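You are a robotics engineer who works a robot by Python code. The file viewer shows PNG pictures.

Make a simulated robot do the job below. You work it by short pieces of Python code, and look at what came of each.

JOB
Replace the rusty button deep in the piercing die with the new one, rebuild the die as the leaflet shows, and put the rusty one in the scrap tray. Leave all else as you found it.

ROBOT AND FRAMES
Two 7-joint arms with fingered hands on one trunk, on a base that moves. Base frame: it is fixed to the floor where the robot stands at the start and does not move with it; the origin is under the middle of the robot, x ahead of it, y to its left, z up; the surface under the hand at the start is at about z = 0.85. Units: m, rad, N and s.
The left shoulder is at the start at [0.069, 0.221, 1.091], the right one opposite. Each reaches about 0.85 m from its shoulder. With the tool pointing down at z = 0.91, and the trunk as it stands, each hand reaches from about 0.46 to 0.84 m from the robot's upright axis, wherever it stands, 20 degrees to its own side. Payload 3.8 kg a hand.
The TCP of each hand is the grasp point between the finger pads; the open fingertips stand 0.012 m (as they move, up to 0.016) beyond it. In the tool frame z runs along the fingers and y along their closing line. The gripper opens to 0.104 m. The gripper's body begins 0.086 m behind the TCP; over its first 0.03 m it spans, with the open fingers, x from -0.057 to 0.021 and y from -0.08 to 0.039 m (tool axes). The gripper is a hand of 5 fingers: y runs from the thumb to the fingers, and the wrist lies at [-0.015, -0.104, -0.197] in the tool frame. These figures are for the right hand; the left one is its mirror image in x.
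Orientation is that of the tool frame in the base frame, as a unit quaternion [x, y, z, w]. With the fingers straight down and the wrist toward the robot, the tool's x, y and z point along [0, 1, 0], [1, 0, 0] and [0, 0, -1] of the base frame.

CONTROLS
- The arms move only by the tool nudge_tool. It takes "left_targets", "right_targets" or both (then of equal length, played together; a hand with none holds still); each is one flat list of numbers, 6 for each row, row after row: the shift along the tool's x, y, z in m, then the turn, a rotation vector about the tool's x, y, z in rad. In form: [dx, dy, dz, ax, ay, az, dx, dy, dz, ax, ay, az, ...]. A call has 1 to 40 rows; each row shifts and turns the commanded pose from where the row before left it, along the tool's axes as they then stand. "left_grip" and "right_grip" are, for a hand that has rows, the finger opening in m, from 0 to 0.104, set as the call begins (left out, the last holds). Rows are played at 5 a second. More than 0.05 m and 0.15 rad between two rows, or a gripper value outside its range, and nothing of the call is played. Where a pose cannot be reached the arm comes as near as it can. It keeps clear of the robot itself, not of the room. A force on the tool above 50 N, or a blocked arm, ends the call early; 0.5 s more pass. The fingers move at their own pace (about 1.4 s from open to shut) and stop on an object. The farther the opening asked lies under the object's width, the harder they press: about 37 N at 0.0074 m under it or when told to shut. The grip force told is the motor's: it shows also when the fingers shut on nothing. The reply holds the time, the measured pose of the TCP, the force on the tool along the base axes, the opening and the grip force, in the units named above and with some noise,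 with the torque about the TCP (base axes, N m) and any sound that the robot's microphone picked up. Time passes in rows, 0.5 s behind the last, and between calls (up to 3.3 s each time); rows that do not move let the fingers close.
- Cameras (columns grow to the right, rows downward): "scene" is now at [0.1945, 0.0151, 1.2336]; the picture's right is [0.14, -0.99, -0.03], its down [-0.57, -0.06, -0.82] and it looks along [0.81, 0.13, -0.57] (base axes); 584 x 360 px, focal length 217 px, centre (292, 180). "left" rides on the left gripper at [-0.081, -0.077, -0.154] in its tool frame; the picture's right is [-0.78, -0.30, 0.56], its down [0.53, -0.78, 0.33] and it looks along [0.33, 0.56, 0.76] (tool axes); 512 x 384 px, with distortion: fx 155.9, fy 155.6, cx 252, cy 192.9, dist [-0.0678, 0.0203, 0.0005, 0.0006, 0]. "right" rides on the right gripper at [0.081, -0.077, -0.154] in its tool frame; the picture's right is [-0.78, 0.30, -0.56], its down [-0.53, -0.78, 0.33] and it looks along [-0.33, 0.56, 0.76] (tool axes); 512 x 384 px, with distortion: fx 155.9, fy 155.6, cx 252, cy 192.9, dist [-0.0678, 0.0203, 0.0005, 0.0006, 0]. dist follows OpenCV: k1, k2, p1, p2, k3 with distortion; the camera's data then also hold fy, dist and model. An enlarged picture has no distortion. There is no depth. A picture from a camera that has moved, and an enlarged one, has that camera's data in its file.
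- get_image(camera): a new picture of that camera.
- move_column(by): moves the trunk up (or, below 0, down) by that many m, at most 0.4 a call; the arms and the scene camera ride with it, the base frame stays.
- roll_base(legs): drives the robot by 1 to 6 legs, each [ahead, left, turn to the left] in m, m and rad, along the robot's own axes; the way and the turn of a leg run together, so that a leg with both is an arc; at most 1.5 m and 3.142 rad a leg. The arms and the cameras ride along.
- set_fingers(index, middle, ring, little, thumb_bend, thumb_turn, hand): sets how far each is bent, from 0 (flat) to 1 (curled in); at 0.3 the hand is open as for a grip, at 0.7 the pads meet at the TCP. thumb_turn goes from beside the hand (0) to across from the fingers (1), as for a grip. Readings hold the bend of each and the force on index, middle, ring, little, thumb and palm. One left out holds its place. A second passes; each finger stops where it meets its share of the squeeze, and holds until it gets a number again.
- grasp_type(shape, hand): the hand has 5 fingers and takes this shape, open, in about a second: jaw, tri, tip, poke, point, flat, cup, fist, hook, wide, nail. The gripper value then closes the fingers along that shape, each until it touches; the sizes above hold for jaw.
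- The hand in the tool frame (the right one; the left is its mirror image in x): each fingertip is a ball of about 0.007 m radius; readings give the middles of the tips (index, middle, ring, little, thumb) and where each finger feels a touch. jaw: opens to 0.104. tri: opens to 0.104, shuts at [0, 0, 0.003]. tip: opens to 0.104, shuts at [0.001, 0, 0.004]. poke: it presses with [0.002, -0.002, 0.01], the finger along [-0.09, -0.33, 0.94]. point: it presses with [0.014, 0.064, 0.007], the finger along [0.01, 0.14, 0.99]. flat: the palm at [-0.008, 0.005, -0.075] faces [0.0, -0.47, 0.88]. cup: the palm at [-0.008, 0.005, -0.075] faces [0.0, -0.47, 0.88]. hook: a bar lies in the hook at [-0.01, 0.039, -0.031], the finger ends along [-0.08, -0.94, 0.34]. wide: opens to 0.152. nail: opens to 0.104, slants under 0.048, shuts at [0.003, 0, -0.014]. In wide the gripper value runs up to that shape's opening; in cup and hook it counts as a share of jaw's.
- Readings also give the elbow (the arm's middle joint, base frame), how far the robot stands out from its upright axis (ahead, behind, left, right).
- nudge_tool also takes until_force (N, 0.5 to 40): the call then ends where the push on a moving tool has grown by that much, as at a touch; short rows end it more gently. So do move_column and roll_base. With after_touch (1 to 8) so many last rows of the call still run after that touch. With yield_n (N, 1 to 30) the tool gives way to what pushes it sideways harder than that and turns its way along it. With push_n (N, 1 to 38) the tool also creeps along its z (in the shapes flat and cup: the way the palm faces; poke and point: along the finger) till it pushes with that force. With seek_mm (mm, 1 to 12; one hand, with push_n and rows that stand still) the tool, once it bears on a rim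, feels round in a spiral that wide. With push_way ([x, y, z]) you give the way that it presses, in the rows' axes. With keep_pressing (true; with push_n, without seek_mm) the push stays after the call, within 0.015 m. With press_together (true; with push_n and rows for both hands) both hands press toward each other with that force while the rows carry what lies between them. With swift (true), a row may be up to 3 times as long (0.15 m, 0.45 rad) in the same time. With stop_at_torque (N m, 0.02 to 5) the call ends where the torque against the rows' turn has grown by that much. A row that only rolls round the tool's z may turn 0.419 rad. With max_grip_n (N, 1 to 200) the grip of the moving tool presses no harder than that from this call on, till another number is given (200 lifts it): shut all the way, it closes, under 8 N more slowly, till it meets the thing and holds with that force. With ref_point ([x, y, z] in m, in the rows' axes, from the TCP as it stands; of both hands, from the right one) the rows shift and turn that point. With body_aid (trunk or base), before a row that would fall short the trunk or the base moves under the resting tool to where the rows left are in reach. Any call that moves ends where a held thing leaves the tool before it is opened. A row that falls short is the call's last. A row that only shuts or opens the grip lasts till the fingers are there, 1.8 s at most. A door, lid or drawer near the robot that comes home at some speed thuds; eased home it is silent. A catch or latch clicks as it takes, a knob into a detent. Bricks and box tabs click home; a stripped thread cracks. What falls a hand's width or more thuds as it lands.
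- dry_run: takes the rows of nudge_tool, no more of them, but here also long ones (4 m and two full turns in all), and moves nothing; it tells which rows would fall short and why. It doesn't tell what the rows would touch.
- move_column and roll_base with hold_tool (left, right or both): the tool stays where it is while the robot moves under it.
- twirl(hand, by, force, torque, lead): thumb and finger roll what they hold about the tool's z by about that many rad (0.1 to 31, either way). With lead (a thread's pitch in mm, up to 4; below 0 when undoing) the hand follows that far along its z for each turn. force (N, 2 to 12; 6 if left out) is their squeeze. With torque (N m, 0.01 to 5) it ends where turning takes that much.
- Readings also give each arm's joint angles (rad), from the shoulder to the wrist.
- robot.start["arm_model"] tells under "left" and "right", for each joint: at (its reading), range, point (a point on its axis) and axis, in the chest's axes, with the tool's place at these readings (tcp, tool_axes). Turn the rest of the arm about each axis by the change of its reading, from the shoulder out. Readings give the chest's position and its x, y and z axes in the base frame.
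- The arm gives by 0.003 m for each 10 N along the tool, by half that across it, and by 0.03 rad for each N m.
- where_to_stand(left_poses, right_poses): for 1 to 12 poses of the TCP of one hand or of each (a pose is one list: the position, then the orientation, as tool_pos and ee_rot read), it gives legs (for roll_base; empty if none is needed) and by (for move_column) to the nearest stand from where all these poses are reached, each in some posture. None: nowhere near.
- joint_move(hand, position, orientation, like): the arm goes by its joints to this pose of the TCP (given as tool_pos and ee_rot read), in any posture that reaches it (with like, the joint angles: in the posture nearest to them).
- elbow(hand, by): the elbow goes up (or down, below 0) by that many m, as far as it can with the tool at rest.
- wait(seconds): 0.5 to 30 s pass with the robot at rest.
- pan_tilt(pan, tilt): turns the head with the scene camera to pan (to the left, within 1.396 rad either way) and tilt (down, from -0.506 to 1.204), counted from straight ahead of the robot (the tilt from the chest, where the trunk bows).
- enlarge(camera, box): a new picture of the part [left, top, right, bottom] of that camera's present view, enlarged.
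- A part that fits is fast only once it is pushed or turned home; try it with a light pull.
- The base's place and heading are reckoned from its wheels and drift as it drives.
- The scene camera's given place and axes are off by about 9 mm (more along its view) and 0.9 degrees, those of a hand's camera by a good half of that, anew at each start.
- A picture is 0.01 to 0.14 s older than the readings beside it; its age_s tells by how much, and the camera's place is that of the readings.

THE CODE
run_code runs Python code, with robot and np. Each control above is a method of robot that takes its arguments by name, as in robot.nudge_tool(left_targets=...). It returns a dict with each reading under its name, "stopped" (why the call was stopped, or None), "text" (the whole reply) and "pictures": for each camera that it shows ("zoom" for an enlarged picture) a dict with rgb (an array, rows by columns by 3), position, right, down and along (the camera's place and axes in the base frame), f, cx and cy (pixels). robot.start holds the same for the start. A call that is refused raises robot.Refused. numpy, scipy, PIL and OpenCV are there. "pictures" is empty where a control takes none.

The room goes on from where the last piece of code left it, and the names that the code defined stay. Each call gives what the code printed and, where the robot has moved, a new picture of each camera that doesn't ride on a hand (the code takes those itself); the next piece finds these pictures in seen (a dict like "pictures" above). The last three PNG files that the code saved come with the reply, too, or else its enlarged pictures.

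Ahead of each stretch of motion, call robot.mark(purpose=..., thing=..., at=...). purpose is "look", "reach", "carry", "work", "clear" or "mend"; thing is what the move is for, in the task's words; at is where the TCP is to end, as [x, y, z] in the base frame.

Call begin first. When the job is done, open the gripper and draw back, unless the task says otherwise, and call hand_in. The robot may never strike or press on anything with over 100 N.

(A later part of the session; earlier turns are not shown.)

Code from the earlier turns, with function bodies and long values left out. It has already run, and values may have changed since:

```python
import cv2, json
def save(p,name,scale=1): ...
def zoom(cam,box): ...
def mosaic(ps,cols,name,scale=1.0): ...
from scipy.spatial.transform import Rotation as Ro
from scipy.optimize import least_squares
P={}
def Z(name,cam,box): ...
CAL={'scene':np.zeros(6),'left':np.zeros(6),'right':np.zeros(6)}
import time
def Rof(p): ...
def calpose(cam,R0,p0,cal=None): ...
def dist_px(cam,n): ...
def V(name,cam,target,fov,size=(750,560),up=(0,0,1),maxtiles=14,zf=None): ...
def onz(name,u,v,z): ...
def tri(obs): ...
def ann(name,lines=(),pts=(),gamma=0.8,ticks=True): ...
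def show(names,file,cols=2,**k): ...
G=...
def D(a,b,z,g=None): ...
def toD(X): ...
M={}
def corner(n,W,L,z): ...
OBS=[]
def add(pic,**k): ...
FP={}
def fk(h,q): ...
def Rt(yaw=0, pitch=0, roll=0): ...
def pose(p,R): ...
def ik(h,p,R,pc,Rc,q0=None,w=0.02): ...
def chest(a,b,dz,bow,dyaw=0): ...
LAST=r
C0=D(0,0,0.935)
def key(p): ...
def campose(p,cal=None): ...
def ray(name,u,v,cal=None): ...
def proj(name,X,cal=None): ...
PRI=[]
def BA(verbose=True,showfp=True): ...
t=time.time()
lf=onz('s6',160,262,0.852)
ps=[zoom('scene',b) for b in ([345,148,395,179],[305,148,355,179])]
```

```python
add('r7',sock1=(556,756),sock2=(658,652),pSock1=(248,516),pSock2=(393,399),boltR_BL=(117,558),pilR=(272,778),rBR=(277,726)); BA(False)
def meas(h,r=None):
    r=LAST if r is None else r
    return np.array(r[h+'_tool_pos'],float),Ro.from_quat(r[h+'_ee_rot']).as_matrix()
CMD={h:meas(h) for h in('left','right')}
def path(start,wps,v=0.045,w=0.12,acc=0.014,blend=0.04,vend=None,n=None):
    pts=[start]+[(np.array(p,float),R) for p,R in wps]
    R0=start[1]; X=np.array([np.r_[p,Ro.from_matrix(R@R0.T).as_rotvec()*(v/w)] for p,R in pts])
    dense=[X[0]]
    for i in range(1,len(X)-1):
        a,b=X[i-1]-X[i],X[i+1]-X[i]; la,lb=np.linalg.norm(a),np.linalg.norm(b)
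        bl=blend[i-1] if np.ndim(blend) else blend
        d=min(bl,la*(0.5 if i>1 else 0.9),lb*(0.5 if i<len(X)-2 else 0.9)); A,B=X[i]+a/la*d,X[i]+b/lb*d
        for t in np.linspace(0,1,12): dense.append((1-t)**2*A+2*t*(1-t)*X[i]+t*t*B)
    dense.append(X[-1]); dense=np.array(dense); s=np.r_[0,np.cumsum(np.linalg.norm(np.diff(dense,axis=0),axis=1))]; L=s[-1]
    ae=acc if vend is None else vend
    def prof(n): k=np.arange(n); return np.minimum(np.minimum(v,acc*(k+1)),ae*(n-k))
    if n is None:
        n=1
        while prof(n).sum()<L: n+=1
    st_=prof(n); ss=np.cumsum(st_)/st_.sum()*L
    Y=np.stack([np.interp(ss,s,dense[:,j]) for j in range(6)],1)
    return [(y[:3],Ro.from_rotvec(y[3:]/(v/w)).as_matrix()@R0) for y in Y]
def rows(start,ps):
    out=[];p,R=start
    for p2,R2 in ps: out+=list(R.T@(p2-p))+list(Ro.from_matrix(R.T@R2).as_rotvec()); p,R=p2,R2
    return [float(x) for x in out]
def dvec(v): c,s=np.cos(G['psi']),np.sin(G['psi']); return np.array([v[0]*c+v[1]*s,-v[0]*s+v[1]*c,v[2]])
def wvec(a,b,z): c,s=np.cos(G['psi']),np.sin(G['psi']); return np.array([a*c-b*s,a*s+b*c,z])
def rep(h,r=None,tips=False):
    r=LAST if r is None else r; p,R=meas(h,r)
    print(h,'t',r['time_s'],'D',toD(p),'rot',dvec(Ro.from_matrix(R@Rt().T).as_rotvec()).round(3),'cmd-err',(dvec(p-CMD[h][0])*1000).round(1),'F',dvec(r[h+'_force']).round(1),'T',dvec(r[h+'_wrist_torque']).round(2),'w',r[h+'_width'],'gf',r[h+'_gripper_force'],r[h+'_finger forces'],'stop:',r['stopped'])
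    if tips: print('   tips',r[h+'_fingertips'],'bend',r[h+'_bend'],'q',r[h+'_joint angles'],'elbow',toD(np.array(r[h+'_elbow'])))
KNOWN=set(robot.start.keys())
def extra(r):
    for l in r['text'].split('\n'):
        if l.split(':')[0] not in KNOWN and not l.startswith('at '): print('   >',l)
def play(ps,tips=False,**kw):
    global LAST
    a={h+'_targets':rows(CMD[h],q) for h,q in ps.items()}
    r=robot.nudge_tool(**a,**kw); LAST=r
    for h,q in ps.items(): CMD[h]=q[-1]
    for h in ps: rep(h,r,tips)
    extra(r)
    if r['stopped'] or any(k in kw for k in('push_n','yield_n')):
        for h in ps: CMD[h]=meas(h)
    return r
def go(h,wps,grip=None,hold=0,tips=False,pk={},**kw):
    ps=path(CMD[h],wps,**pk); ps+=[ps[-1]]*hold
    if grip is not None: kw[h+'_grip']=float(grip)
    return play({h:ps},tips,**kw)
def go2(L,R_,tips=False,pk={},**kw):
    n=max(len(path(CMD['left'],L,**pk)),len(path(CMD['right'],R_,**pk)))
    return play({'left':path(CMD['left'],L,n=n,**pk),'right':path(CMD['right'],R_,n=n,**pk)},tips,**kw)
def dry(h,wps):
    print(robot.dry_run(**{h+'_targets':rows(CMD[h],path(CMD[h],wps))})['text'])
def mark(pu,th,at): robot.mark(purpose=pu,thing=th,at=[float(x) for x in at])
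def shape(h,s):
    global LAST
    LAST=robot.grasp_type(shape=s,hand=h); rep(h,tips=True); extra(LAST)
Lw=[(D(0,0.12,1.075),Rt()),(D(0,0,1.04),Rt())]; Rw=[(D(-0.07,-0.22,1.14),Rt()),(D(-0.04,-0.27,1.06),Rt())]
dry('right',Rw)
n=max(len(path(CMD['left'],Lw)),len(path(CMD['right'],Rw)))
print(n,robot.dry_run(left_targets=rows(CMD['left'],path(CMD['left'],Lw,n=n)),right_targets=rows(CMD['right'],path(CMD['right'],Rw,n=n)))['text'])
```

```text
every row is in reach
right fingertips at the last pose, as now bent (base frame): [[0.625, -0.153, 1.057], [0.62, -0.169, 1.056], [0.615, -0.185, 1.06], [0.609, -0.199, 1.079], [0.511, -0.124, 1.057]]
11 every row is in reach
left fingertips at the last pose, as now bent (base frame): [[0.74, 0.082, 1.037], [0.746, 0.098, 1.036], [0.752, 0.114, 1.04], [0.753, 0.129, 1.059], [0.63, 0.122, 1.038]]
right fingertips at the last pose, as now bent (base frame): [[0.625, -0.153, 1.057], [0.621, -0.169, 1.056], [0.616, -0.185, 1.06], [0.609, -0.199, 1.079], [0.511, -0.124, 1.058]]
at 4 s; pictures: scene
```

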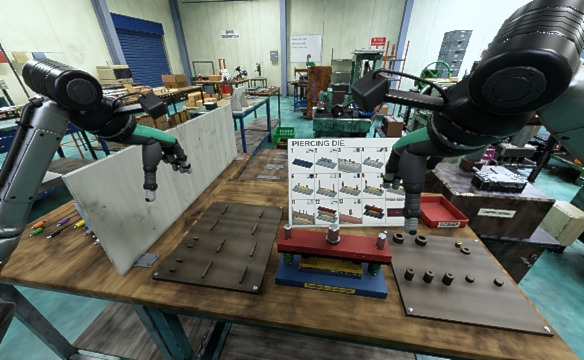

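```python
mark('reach','top plate of the die',D(0,0,1.04))
shape('left','tri')
go2(Lw,Rw,tips=True,left_grip=0.08)
C0=D(0,0,0.955)
V('s10','scene',C0,0.31,(1400,900),maxtiles=10); V('l10','left',C0,0.36,(1400,1100),maxtiles=22); V('r10','right',C0,0.31,(1200,1000),maxtiles=14)
show(['s10'],'a.png',1); show(['l10'],'b.png',1); show(['r10'],'c.png',1)
```

```text
left t 5.4 D [-0.045   0.347   1.1293] rot [0.001 0.002 0.   ] cmd-err [-0.8 -1.8  0.5] F [ 0.2 -0.2  0.3] T [-0.    0.01  0.03] w 0.1022 gf 0.1 [0.1, 0.0, 0.0, 0.0, 0.0, 0.0] stop: None
   tips [[-0.0091, 0.0574, 0.0025], [0.0085, 0.059, 0.004], [0.0257, -0.0077, -0.0522], [0.0361, -0.0096, -0.0572], [-0.0003, -0.059, 0.0021]] bend [0.31, 0.3, 0.93, 0.93, 0.3, 0.97] q [0.887, 0.789, -0.101, 1.923, 0.852, -1.894, 0.335] elbow [-0.3418  0.444   1.0718]
left t 8.8 D [ 0.0003 -0.0003  1.041 ] rot [-0.002  0.001  0.   ] cmd-err [ 0.3 -0.3  1. ] F [-0.2  0.4  0.3] T [-0.01 -0.01  0.02] w 0.0813 gf 0.0 [0.1, 0.0, 0.0, 0.0, 0.0, 0.0] stop: None
   tips [[-0.0095, 0.0464, 0.0037], [0.0092, 0.048, 0.0034], [0.0249, -0.0066, -0.0564], [0.0357, -0.0082, -0.0624], [0.0006, -0.0486, 0.0034]] bend [0.39, 0.39, 0.95, 0.96, 0.39, 0.98] q [1.246, 0.215, -0.969, 1.634, 0.543, -1.751, 0.979] elbow [-0.2411  0.2776  1.0938]
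right t 8.8 D [-0.0413 -0.2702  1.0608] rot [ 0.002 -0.004  0.   ] cmd-err [-1.3 -0.2  0.8] F [-0.3  0.4 -0.1] T [-0.01 -0.03 -0.02] w 0.1038 gf 0.1 [0.0, 0.0, 0.0, 0.1, 0.1, 0.0] stop: None
   tips [[0.0059, 0.0588, 0.0029], [-0.0107, 0.0596, 0.0035], [-0.0276, 0.0591, 0.0002], [-0.0431, 0.0575, -0.0189], [-0.0003, -0.0585, 0.0017]] bend [0.3, 0.3, 0.3, 0.3, 0.3, 0.97] q [1.152, 1.232, -0.813, 2.025, 1.122, -1.384, 0.695] elbow [-0.4008 -0.4688  1.1598]
   > left joints allow a turn about the tool's z of: [2.269, -1.571]
   > right joints allow a turn about the tool's z of: [2.618, -3.316]
at 9 s; pictures: scene, a.png, b.png, c.png
```

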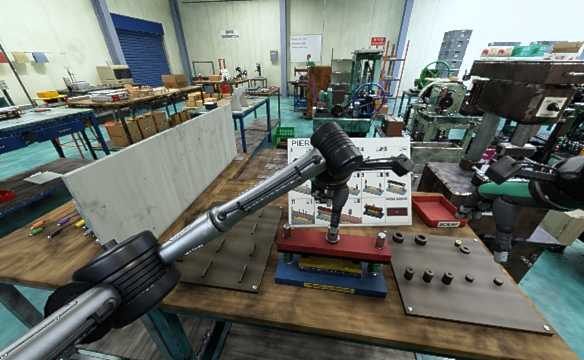

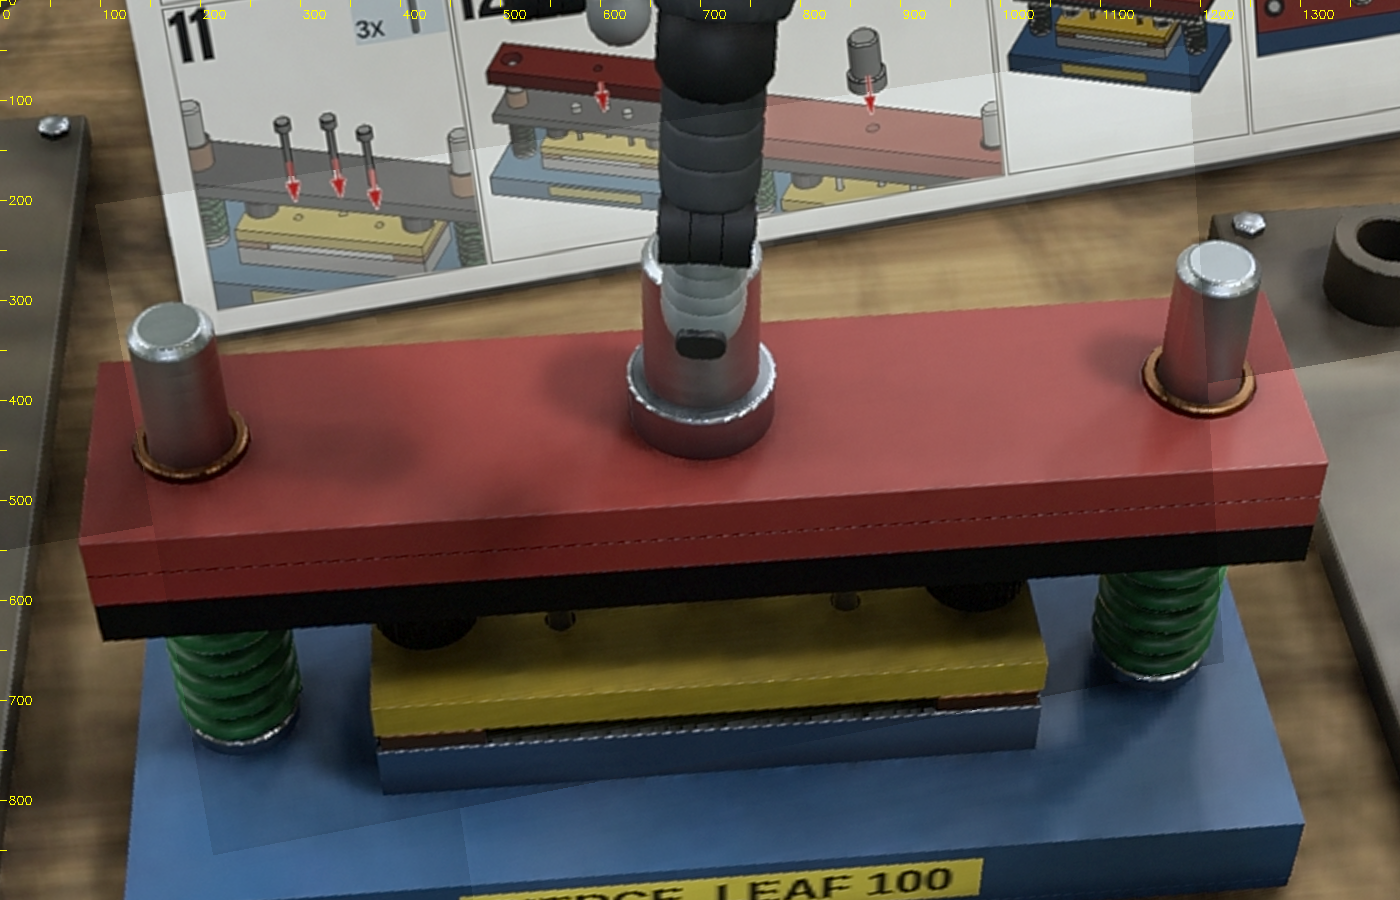

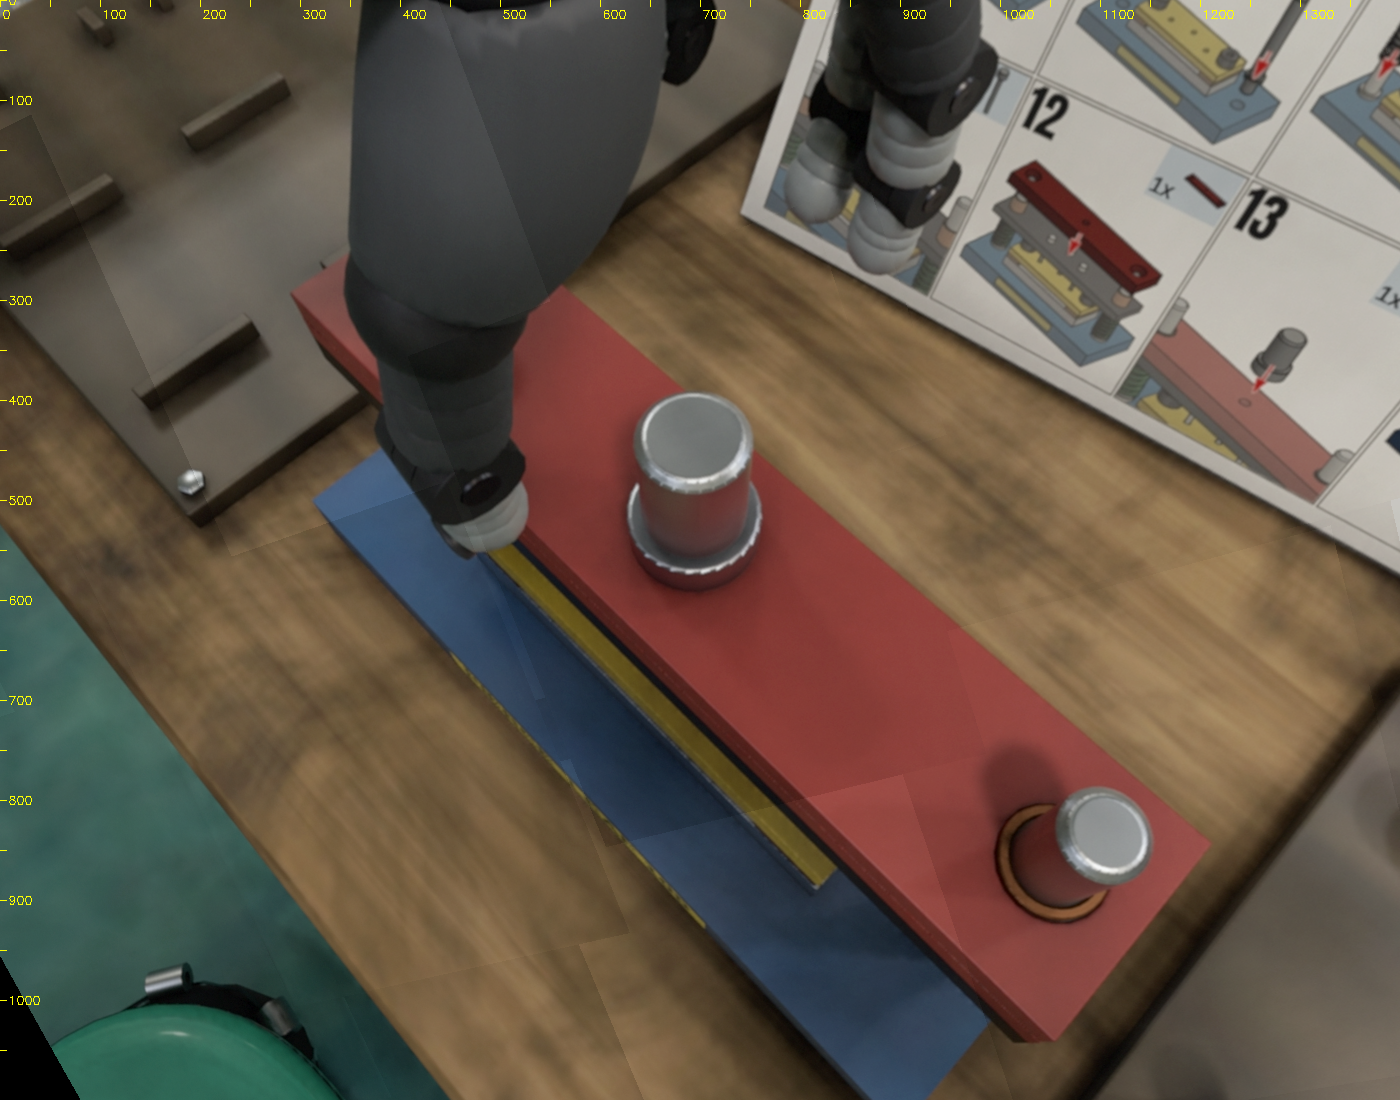

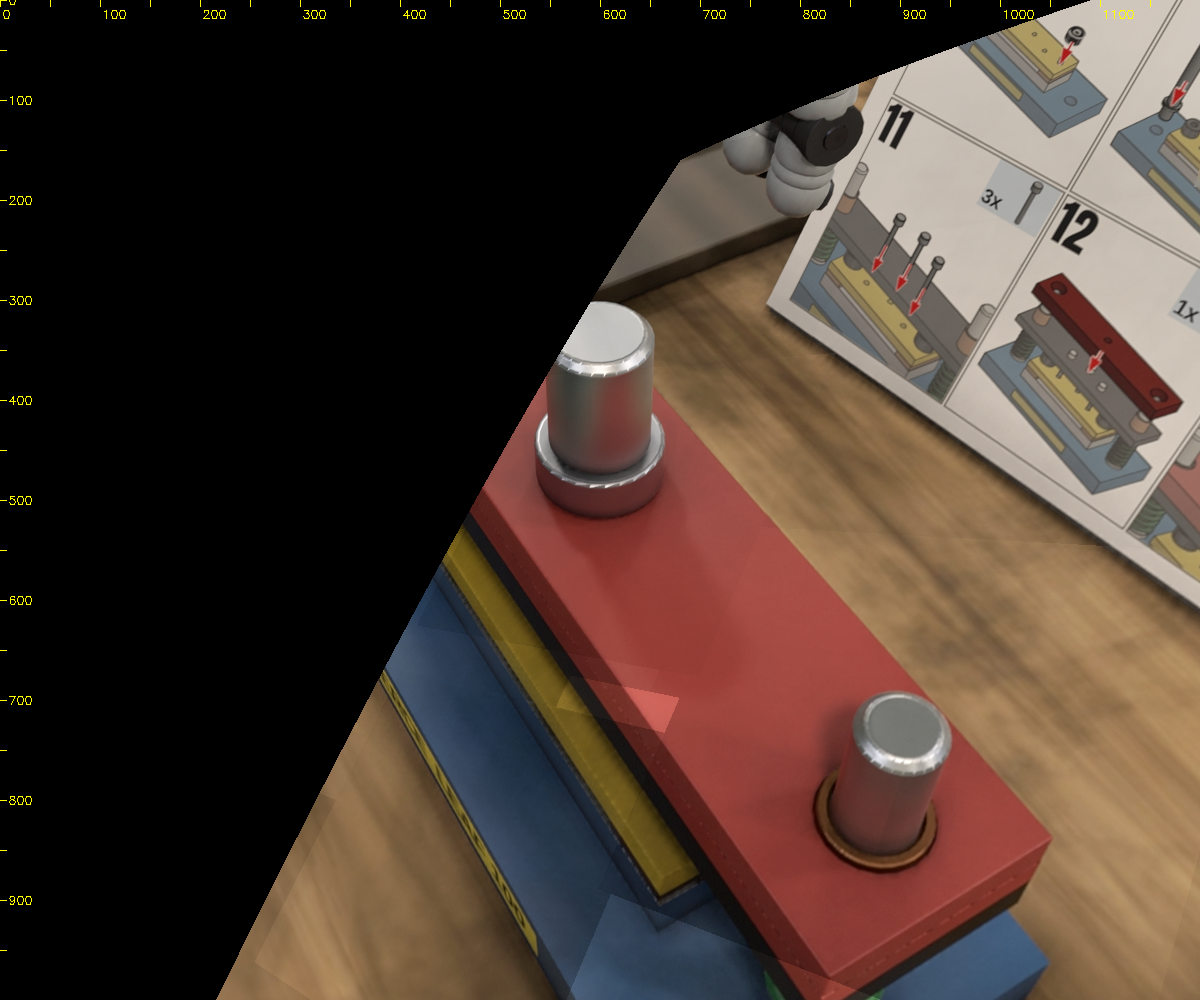

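```python
add('s10',rFL=(80,546),rFR=(1328,463),rBL=(99,364),r0FL=(95,608),r0FR=(1313,525),k0FL=(104,641),k0FR=(1306,559),bFR=(1305,824),b0FR=(1288,885),d0FL=(385,795),d0FR=(1035,747),labTR=(983,858),pilL=(170,325),pilR=(1220,262),boltR_BL=(1249,221),boltL_BR=(54,125))
add('l10',rFL=(291,293),rFR=(1055,1040),rBR=(1212,845),bFL=(314,501),shankTop=(694,436),pilR=(1108,832),boltL_FR=(190,481),leafBL=(741,213))
add('r10',rFR=(832,976),rBR=(1051,839),bBR=(1049,963),pilR=(903,726),d0FR=(660,931),leafBL=(767,305))
add('r6',leafBL=(239,106)); add('l7',leafBL=(1060,425))
BA(showfp=False)
def tipsW(h,r=None):
    r=LAST if r is None else r; p,R=meas(h,r); return np.array(r[h+'_fingertips'])@R.T+p
def ball(name,X,rad=0.007):
    o=campose(P[name])[1]; d=X-o; d/=np.linalg.norm(d); u=np.cross(d,[0,0,1]); u/=np.linalg.norm(u); v=np.cross(d,u)
    t=np.linspace(0,2*np.pi,40); return X+rad*(np.cos(t)[:,None]*u+np.sin(t)[:,None]*v)
TL=tipsW('left'); TR=tipsW('right')
V('t1','left',TL[[0,1,4]].mean(0),0.13,(750,560)); V('t2','scene',TL[[0,1,4]].mean(0),0.10,(750,560)); V('t3','right',TR[[0,1,4]].mean(0),0.16,(750,560)); V('t4','scene',TR[[0,1,4]].mean(0),0.16,(750,560))
mosaic([ann(n,lines=[ball(n,x) for x in T]) for n,T in(('t1',TL),('t2',TL),('t3',TR),('t4',TR))],2,'a.png')
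```

```text
rms 0.876081011850579 [(('s8', 'boltL_FR'), array([-0.2,  4.2])), (('r1', 'd0FL'), array([0.8, 3.6])), (('s1', 'yFL'), array([ 0.9, -3.2])), (('r1', 'yFR'), array([1.1, 3.2])), (('s8', 'rBL'), array([-3.1, -2.7]))]
{'cx': (0.6866, 2.2), 'cy': (0.1051, 1.8), 'psi': (-0.3024, 1.7), 'Lb': (0.1352, 0.2), 'Wb': (0.055, 0.1), 'zt': (0.8507, 2.6), 'zb': (0.875, 2.6), 'Lr': (0.1322, 0.2), 'Wr': (0.0277, 0.1), 'zr': (0.9658, 2.5), 'zr0': (0.9467, 2.5), 'zk0': (0.9359, 2.5), 'Ly': (0.077, 0.2), 'Wy': (0.0274, 0.1), 'zy': (0.9074, 2.6)}
{'scene': array([-0.0019, -0.0013,  0.0026, -0.0118, -0.0003, -0.0098]), 'left': array([-0.0009,  0.0007, -0.0064,  0.0087, -0.0086, -0.0009]), 'right': array([ 0.0003,  0.    ,  0.0097, -0.006 ,  0.0021,  0.0038]), 'ep0': array([0.0004, 0.0041, 0.0026])}
pose noise max [0.0003 0.0004 0.0003 0.0008 0.001  0.0008]
at 9 s; pictures: a.png
```

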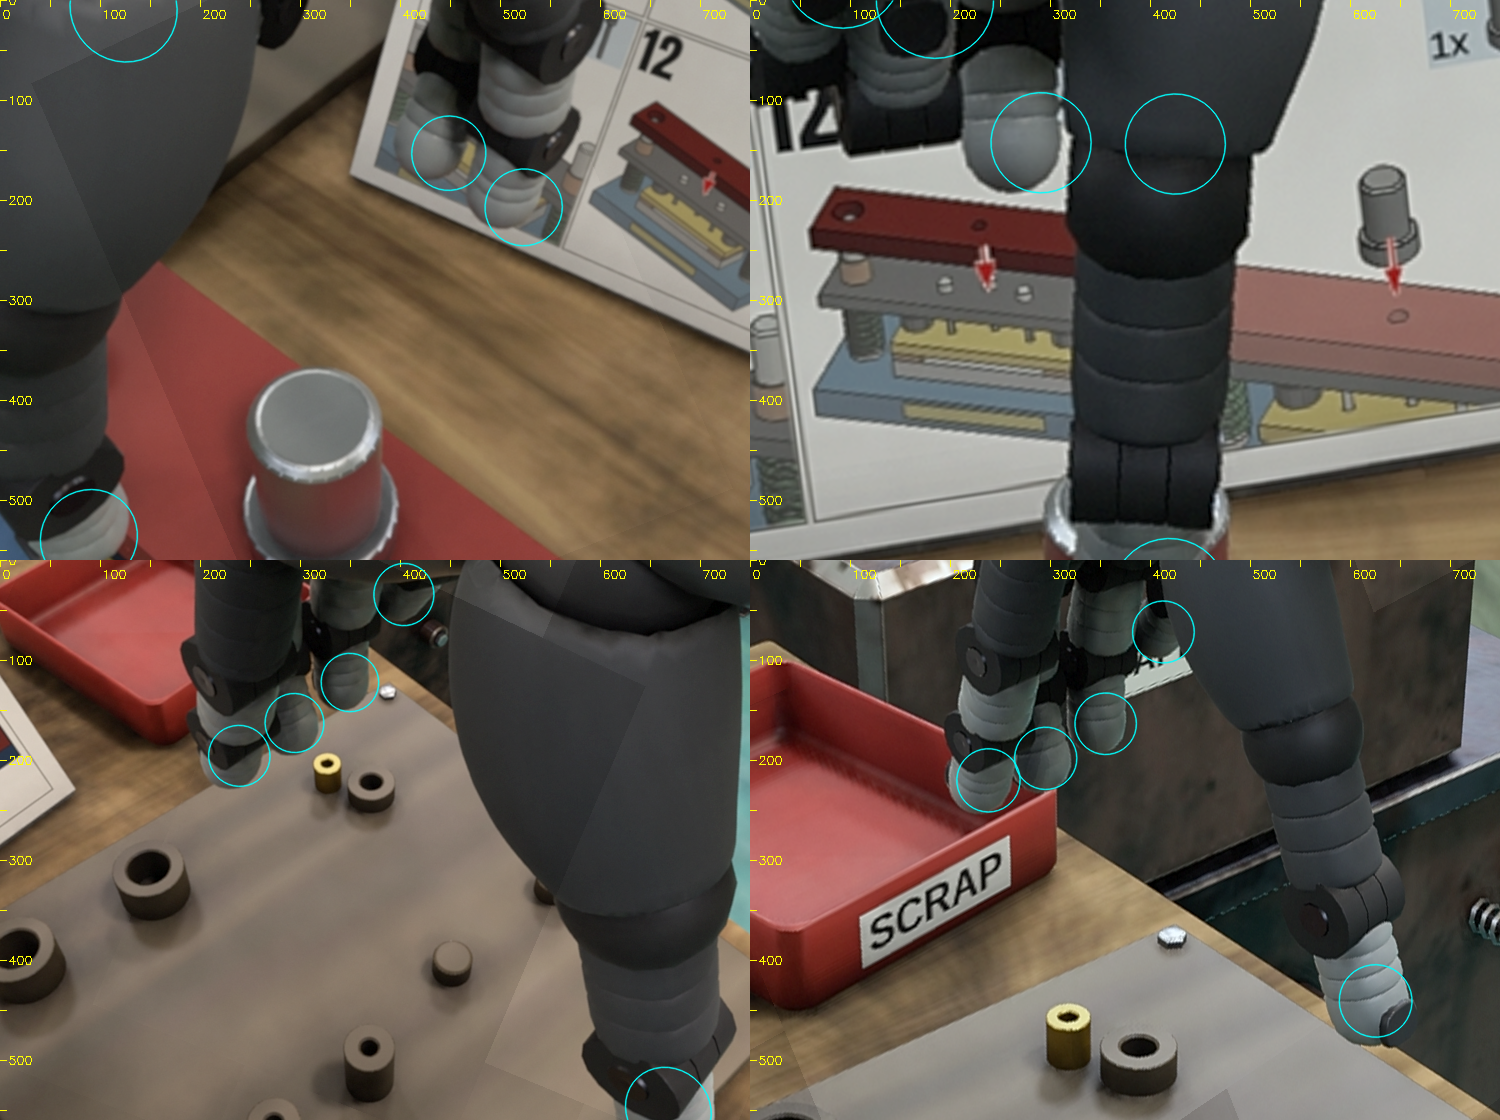

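```python
TIPOBS=[]
def addtip(pic,X,uv,sd=0.0008): TIPOBS.append((pic,np.array(X),np.array(uv,float),sd*P[pic]['f']/np.linalg.norm(X-P[pic]['p0'])))
PRI[:]=[lambda g,cal,fp: np.concatenate([(proj(p,X,cal)-uv)/s for p,X,uv,s in TIPOBS])]
addtip('t1',TL[1],(429,146)); addtip('t1',TL[0],(500,194)); addtip('t2',TL[1],(261,142))
addtip('t3',TR[0],(231,200)); addtip('t3',TR[1],(292,166)); addtip('t3',TR[2],(343,124))
addtip('t4',TR[0],(231,223)); addtip('t4',TR[1],(293,201)); addtip('t4',TR[2],(351,166)); addtip('t4',TR[4],(618,449),0.0015)
addtip('r10',TL[0],(797,187)); addtip('r10',TL[1],(748,149)); addtip('s10',TL[4],(702,318),0.0015)
add('t3',newBtn=(327,203),shSock=(371,220),ped1=(452,398),sock3=(369,487),pSock2=(149,306),boltR_BR=(388,131))
add('t4',newBtn=(318,457),shSock=(389,486),boltR_BR=(422,375))
BA()
print(PRI[0](G,CAL,FP).round(1))
mosaic([ann(n,lines=[ball(n,x) for x in T]) for n,T in(('t1',TL),('t2',TL),('t3',TR),('t4',TR))],2,'a.png')
rep('left')
```

```text
rms 0.8572911529572319 [(('s8', 'boltL_FR'), array([-0.2,  4.2])), (('r1', 'd0FL'), array([0.8, 3.6])), (('s1', 'yFL'), array([ 0.9, -3.2])), (('r1', 'yFR'), array([1.1, 3.2])), (('s8', 'rBL'), array([-3.1, -2.6]))]
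{'cx': (0.6875, 0.5), 'cy': (0.1014, 0.4), 'psi': (-0.3032, 1.4), 'Lb': (0.135, 0.2), 'Wb': (0.0549, 0.1), 'zt': (0.8495, 0.7), 'zb': (0.8738, 0.7), 'Lr': (0.132, 0.2), 'Wr': (0.0277, 0.1), 'zr': (0.9644, 0.6), 'zr0': (0.9454, 0.6), 'zk0': (0.9346, 0.6), 'Ly': (0.0769, 0.1), 'Wy': (0.0274, 0.1), 'zy': (0.9061, 0.7)}
{'scene': array([ 0.0015, -0.0006,  0.005 , -0.0113,  0.0003, -0.0095]), 'left': array([ 0.002 , -0.002 , -0.0052,  0.0094, -0.0085, -0.0004]), 'right': array([ 0.0023,  0.0008,  0.0132, -0.0063,  0.0023,  0.0047]), 'ep0': array([-0.0004,  0.0038,  0.0027])}
pose noise max [0.0004 0.0003 0.0002 0.0006 0.0012 0.001 ]
boltL_BL [0.2518 0.4472 0.8637]
boltL_BR [0.2507 0.1796 0.8646]
boltL_FL [-0.081   0.4467  0.8642]
boltL_FR [-0.0809  0.1796  0.8639]
boltR_BL [ 0.1715 -0.1795  0.8639]
boltR_BR [ 0.1737 -0.4486  0.8618]
boltR_FL [-0.0811 -0.1795  0.8636]
labBL [-0.055   0.0604  0.8551]
labBR [-0.0554 -0.0603  0.8557]
labTL [-0.0551  0.0604  0.8699]
labTR [-0.0552 -0.0601  0.8701]
leafBL [0.1581 0.1341 0.8543]
newBtn [ 0.1421 -0.38    0.8755]
pSock1 [ 0.1412 -0.2109  0.8799]
pSock2 [ 0.1411 -0.2761  0.8806]
ped1 [ 0.0199 -0.3498  0.8731]
ped2 [ 0.0213 -0.4162  0.8713]
pilL [0.0001 0.1101 0.9989]
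pilR [-0.0003 -0.11    0.9993]
rb1L [-0.0747  0.3207  0.8703]
rb1R [-0.0746  0.2207  0.8705]
rb2L [0.0101 0.3207 0.8711]
rb2R [0.0106 0.221  0.8699]
rb3L [0.0958 0.3827 0.8701]
rb3R [0.0961 0.2432 0.8692]
rb4L [0.1802 0.3826 0.8703]
rb4R [0.1809 0.2432 0.8697]
shSock [ 0.122  -0.3918  0.8703]
shankTop [-0.0001 -0.      1.0114]
sock1 [ 0.0051 -0.2006  0.8905]
sock2 [ 0.0052 -0.2457  0.8904]
sock3 [ 0.0056 -0.2908  0.8901]
[-0.1 -0.2  0.7  1.1  1.2  0.3  0.3  0.3 -1.1  0.4  0.6  0.7  0.2 -0.2 -1.  -0.2 -0.3 -0.2  0.4 -0.6 -0.8  0.5  1.  -1.6  0.6 -0.5]
left t 8.8 D [-0.0012  0.0031  1.041 ] rot [-0.002  0.001  0.002] cmd-err [ 0.3 -0.3  1. ] F [-0.2  0.4  0.3] T [-0.01 -0.01  0.02] w 0.0813 gf 0.0 [0.1, 0.0, 0.0, 0.0, 0.0, 0.0] stop: None
at 9 s; pictures: a.png
```

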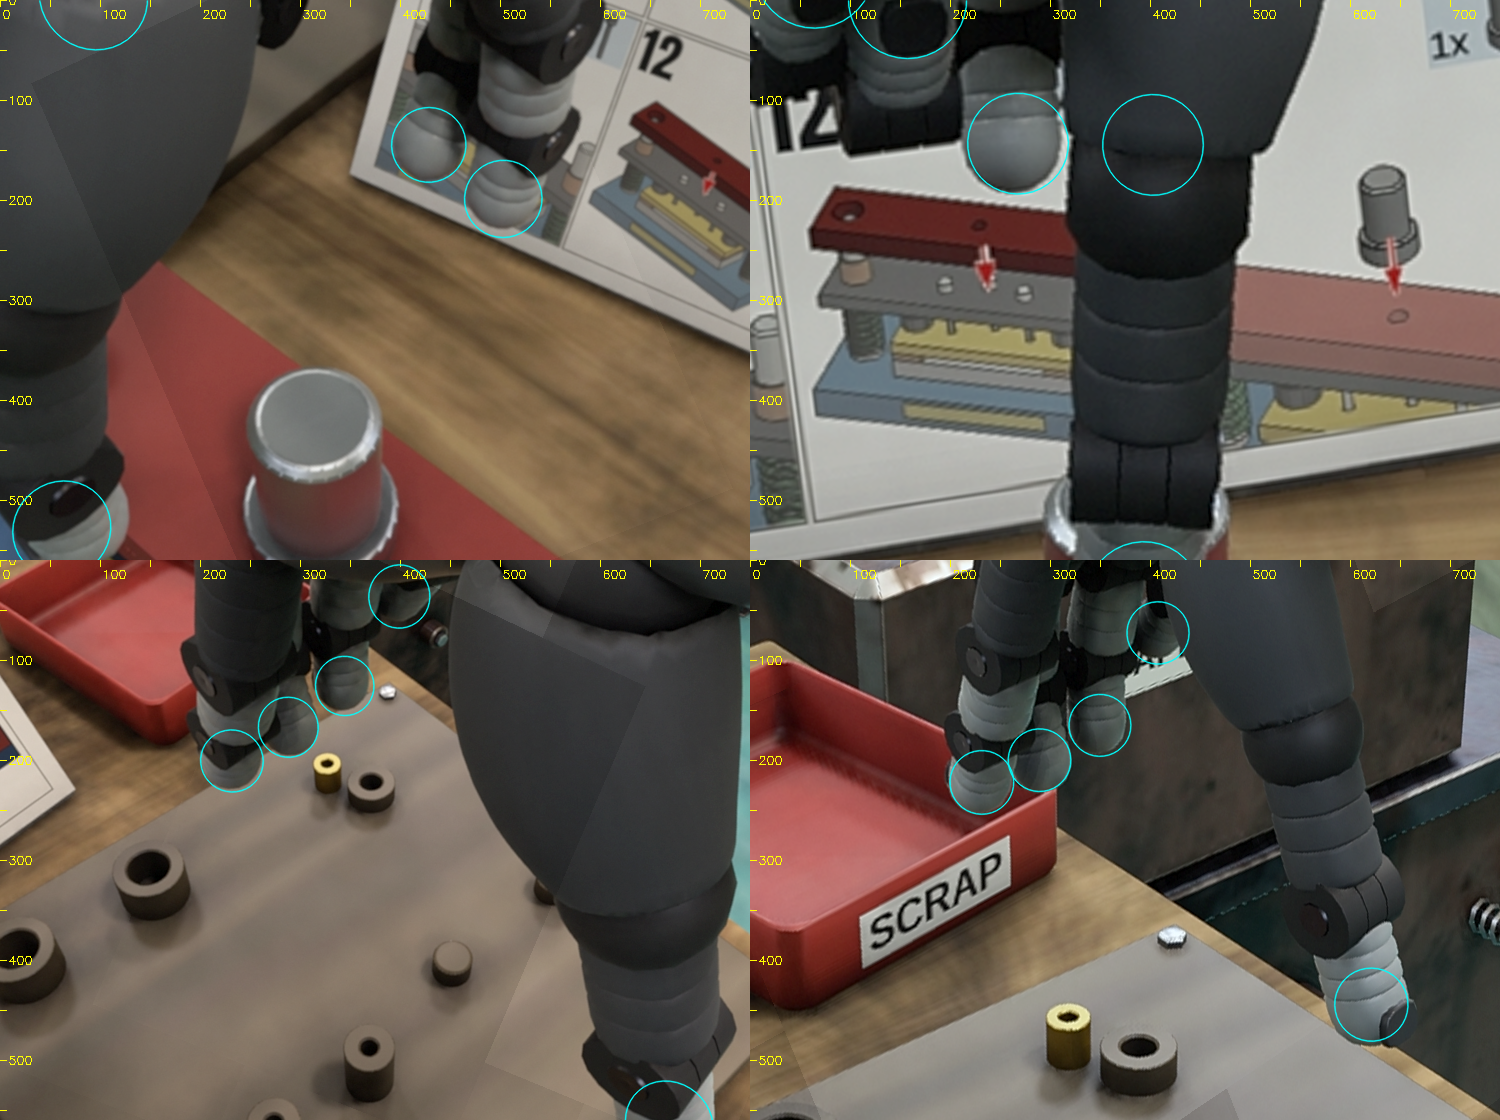

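```python
mark('reach','top plate of the die',D(0,0,0.960))
CMD['left']=meas('left')
go('left',[(D(0,0,1.0),Rt()),(D(0,0,0.960),Rt())],grip=0.074,pk=dict(v=0.02,acc=0.007),tips=True)
V('t1','left',D(0,0,0.975),0.16,(750,560)); V('t2','scene',D(0,0,0.975),0.16,(750,560)); V('t3','right',D(0,0,0.975),0.16,(750,560)); show(['t1','t2','t3'],'a.png')
```

```text
left t 10.5 D [-0.002   0.0006  0.9595] rot [0.002 0.003 0.002] cmd-err [-2.   0.6 -0.5] F [-1.1  0.2  0.3] T [ 0.01 -0.01  0.  ] w 0.0706 gf 0.1 [0.0, 0.1, 0.0, 0.1, 0.0, 0.0] stop: None
   tips [[-0.0096, 0.0427, 0.0036], [0.0086, 0.0444, 0.0035], [0.0245, -0.0073, -0.0563], [0.0357, -0.0082, -0.0624], [0.0001, -0.0451, 0.0025]] bend [0.42, 0.42, 0.95, 0.96, 0.43, 0.99] q [1.121, 0.246, -1.063, 1.62, 0.456, -1.604, 1.031] elbow [-0.2568  0.2898  1.0624]
   > left joints allow a turn about the tool's z of: [2.269, -1.571]
at 11 s; pictures: scene, a.png
```

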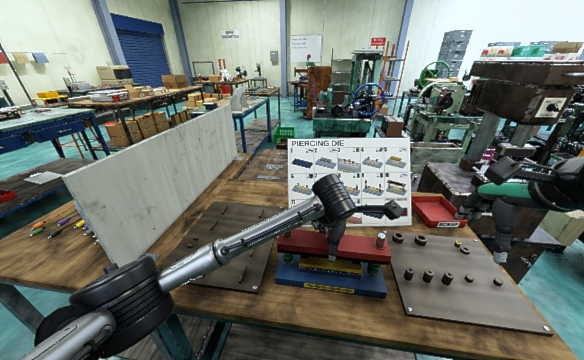

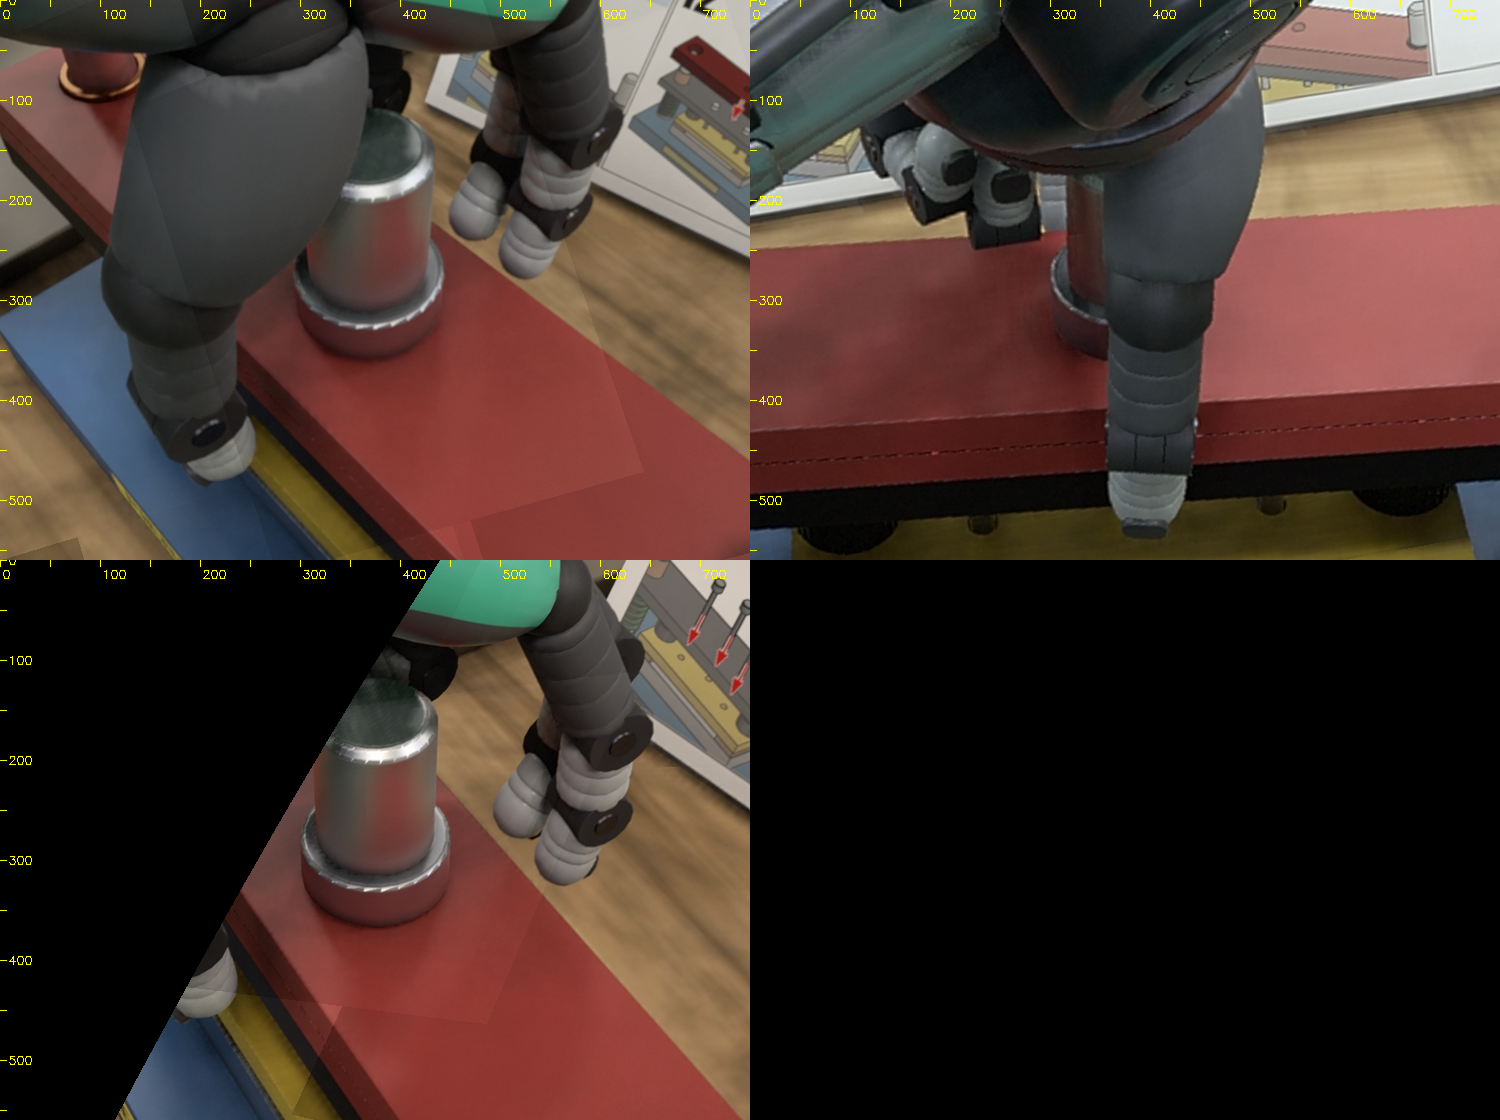

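```python
def nud(h,d,n=1,rot=None,hold=0,grip=None,tips=False,**kw):
    p,R=CMD[h]; dv=wvec(*d); rv=np.zeros(3) if rot is None else wvec(*rot)
    ps=[(p+dv*(k+1)/n,Ro.from_rotvec(rv*(k+1)/n).as_matrix()@R) for k in range(n)]; ps+=[ps[-1]]*hold
    if grip is not None: kw[h+'_grip']=float(grip)
    return play({h:ps},tips,**kw)
r=nud('left',(0.0022,-0.0003,0),1,hold=3,grip=0.0,tips=True,max_grip_n=30)
```

```text
left t 11.9 D [ 0.0018 -0.      0.9589] rot [0.001 0.002 0.002] cmd-err [-0.4  0.3 -1.1] F [-0.7 -0.3  1.3] T [-0.01 -0.    0.  ] w 0.0519 gf 29.8 [1.9, 2.6, 0.0, 0.0, 4.9, 0.0] stop: None
   tips [[-0.0088, 0.0299, 0.004], [0.0082, 0.0305, 0.0034], [0.025, -0.0073, -0.0562], [0.0357, -0.0082, -0.0624], [-0.0003, -0.0377, 0.0029]] bend [0.52, 0.52, 0.95, 0.96, 0.49, 1.0] q [1.122, 0.244, -1.061, 1.614, 0.456, -1.6, 1.03] elbow [-0.2576  0.2882  1.0612]
   > left_mean force: [0.01, 0.04, 0.2]
   > left_touch: [[-0.009, 0.0258, 0.0043], [0.0089, 0.025, 0.0037], -, -, [0.0001, -0.0311, 0.0017]]
   > right_mean force: [-0.03, -0.05, -0.32]
   > left joints allow a turn about the tool's z of: [2.269, -1.571]
at 12 s; pictures: scene
```

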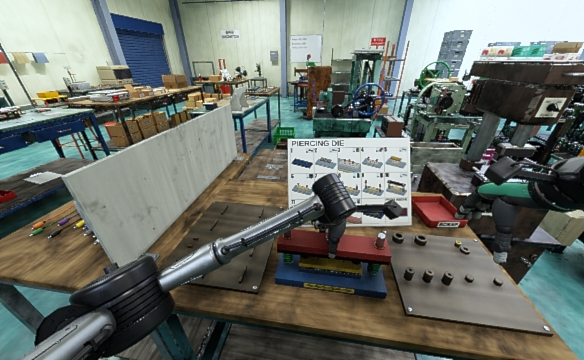

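```python
REC={}
REC['top_grasp']=meas('left')
mark('carry','top plate',D(0.0018,0,0.972))
r=nud('left',(0,0,0.012),4,hold=2,tips=True)
V('t2','scene',D(0,0,0.965),0.31,(1400,700)); show(['t2'],'a.png',1)
```

```text
left t 13.3 D [ 0.0019 -0.0013  0.9685] rot [ 0.006 -0.002 -0.001] cmd-err [-0.3 -1.  -3.5] F [ -2.8   1.  -12.8] T [ 0.03 -0.02 -0.04] w 0.0405 gf 30.2 [13.8, 13.4, 0.0, 0.0, 29.7, 0.1] stop: None
   tips [[-0.0079, 0.0293, 0.0039], [0.0093, 0.0289, 0.0042], [0.0247, -0.0051, -0.0652], [0.0374, -0.0058, -0.0709], [0.0003, -0.0366, 0.0029]] bend [0.53, 0.53, 1.0, 1.0, 0.55, 1.0] q [1.138, 0.237, -1.052, 1.618, 0.463, -1.62, 1.021] elbow [-0.2533  0.289   1.068 ]
   > left_mean force: [-1.8, 0.81, -11.82]
   > left_touch: [[-0.0075, 0.0248, 0.0043], [0.0093, 0.0254, 0.0039], -, -, [-0.0005, -0.0305, 0.0028]]
   > right_mean force: [-0.28, 0.14, -0.19]
   > left joints allow a turn about the tool's z of: [2.269, -1.571]
at 13 s; pictures: scene, a.png
```

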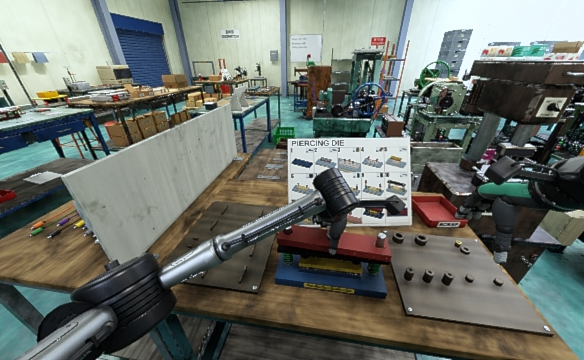

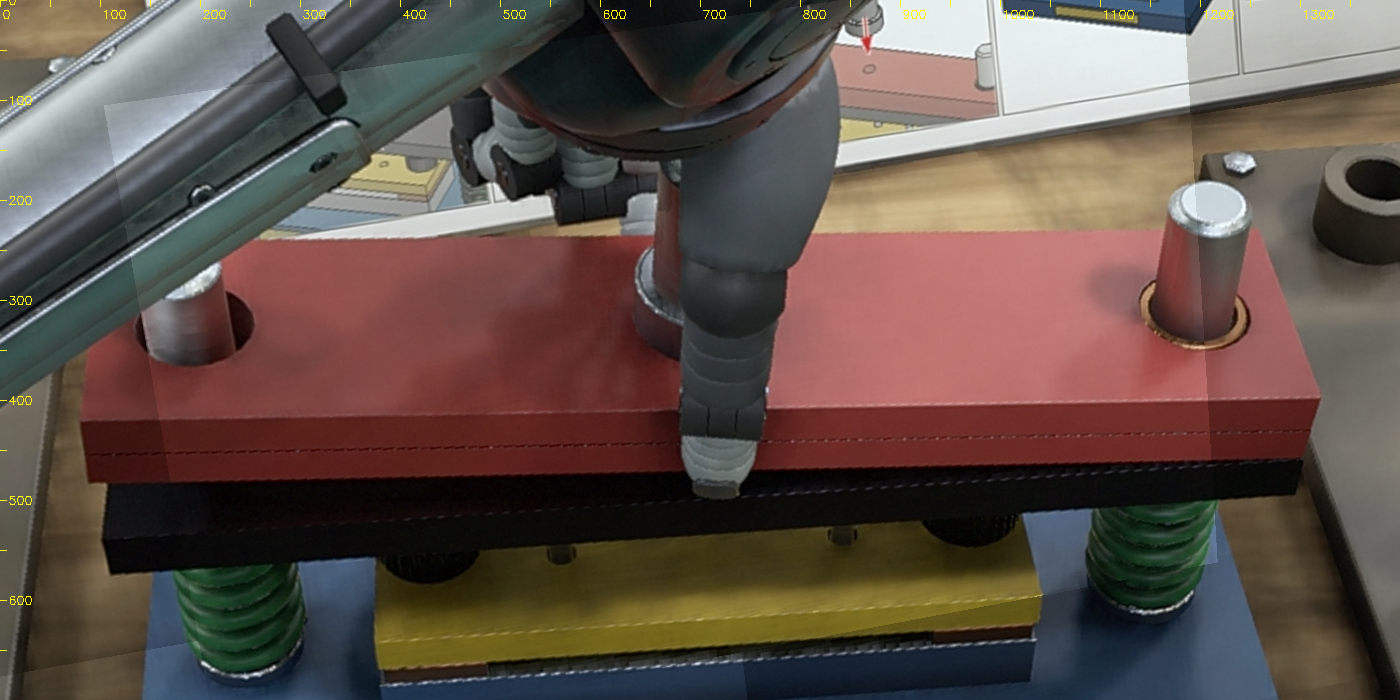

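```python
def fitpose(obs,x0=None,prior=None):
    # obs: (pic, local point in die axes, u, v) -> [a,b,z, rot a,b,z]
    def W(x,l): 
        q=Ro.from_rotvec(x[3:]).apply(l)+x[:3]; return D(*q)
    x0=np.zeros(6) if x0 is None else np.array(x0,float)
    def res(x):
        r=np.concatenate([proj(p,W(x,np.array(l)))-[u,v] for p,l,u,v in obs])
        return np.r_[r,(x-x0)/np.array([.05]*3+[.2]*3 if prior is None else prior)]
    s=least_squares(res,x0,x_scale=1e-3); print('pose',s.x,'res',s.fun[:-6].round(1)); return s.x
def box(W,L,z0,z1,x=np.zeros(6)):
    T=lambda l: D(*(Ro.from_rotvec(x[3:]).apply(l)+x[:3]))
    c=[(-W,L),(-W,-L),(W,-L),(W,L),(-W,L)]
    return [np.array([T((a,b,z)) for a,b in c]) for z in(z0,z1)]+[np.array([T((a,b,z0)),T((a,b,z1))]) for a,b in c[:4]]
def circ(a,b,z,r): t=np.linspace(0,2*np.pi,48); return np.array([D(a+r*np.cos(k),b+r*np.sin(k),z) for k in t])
Wr,Lr=G['Wr'],G['Lr']
x=fitpose([('t2',(-Wr,Lr,0),80,422),('t2',(-Wr,-Lr,0),1320,398),('t2',(-Wr,Lr,-.019),90,482)],[0,0,0.973,0.05,0,0],prior=[.001,.002,.05,.2,.02,.005])
print(proj('t2',D(-Wr,Lr,G['zk0'])),proj('t2',D(-Wr,-Lr,G['zk0'])))
V('t1','left',D(0,-0.11,0.965),0.09,(750,560)); V('t3','right',D(0,-0.11,0.965),0.09,(750,560)); V('t4','scene',D(0,-0.11,0.96),0.09,(750,560)); V('t5','scene',D(0,0.11,0.96),0.09,(750,560)); show(['t1','t3','t5','t4'],'a.png')
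```

```text
pose [ 0.001  -0.0012  0.9738  0.0651 -0.025  -0.0002] res [ 0.1 -0.8  0.2  0.  -0.3  0.9]
[109.5976 575.6944] [1294.7447  495.5695]
at 13 s; pictures: a.png
```

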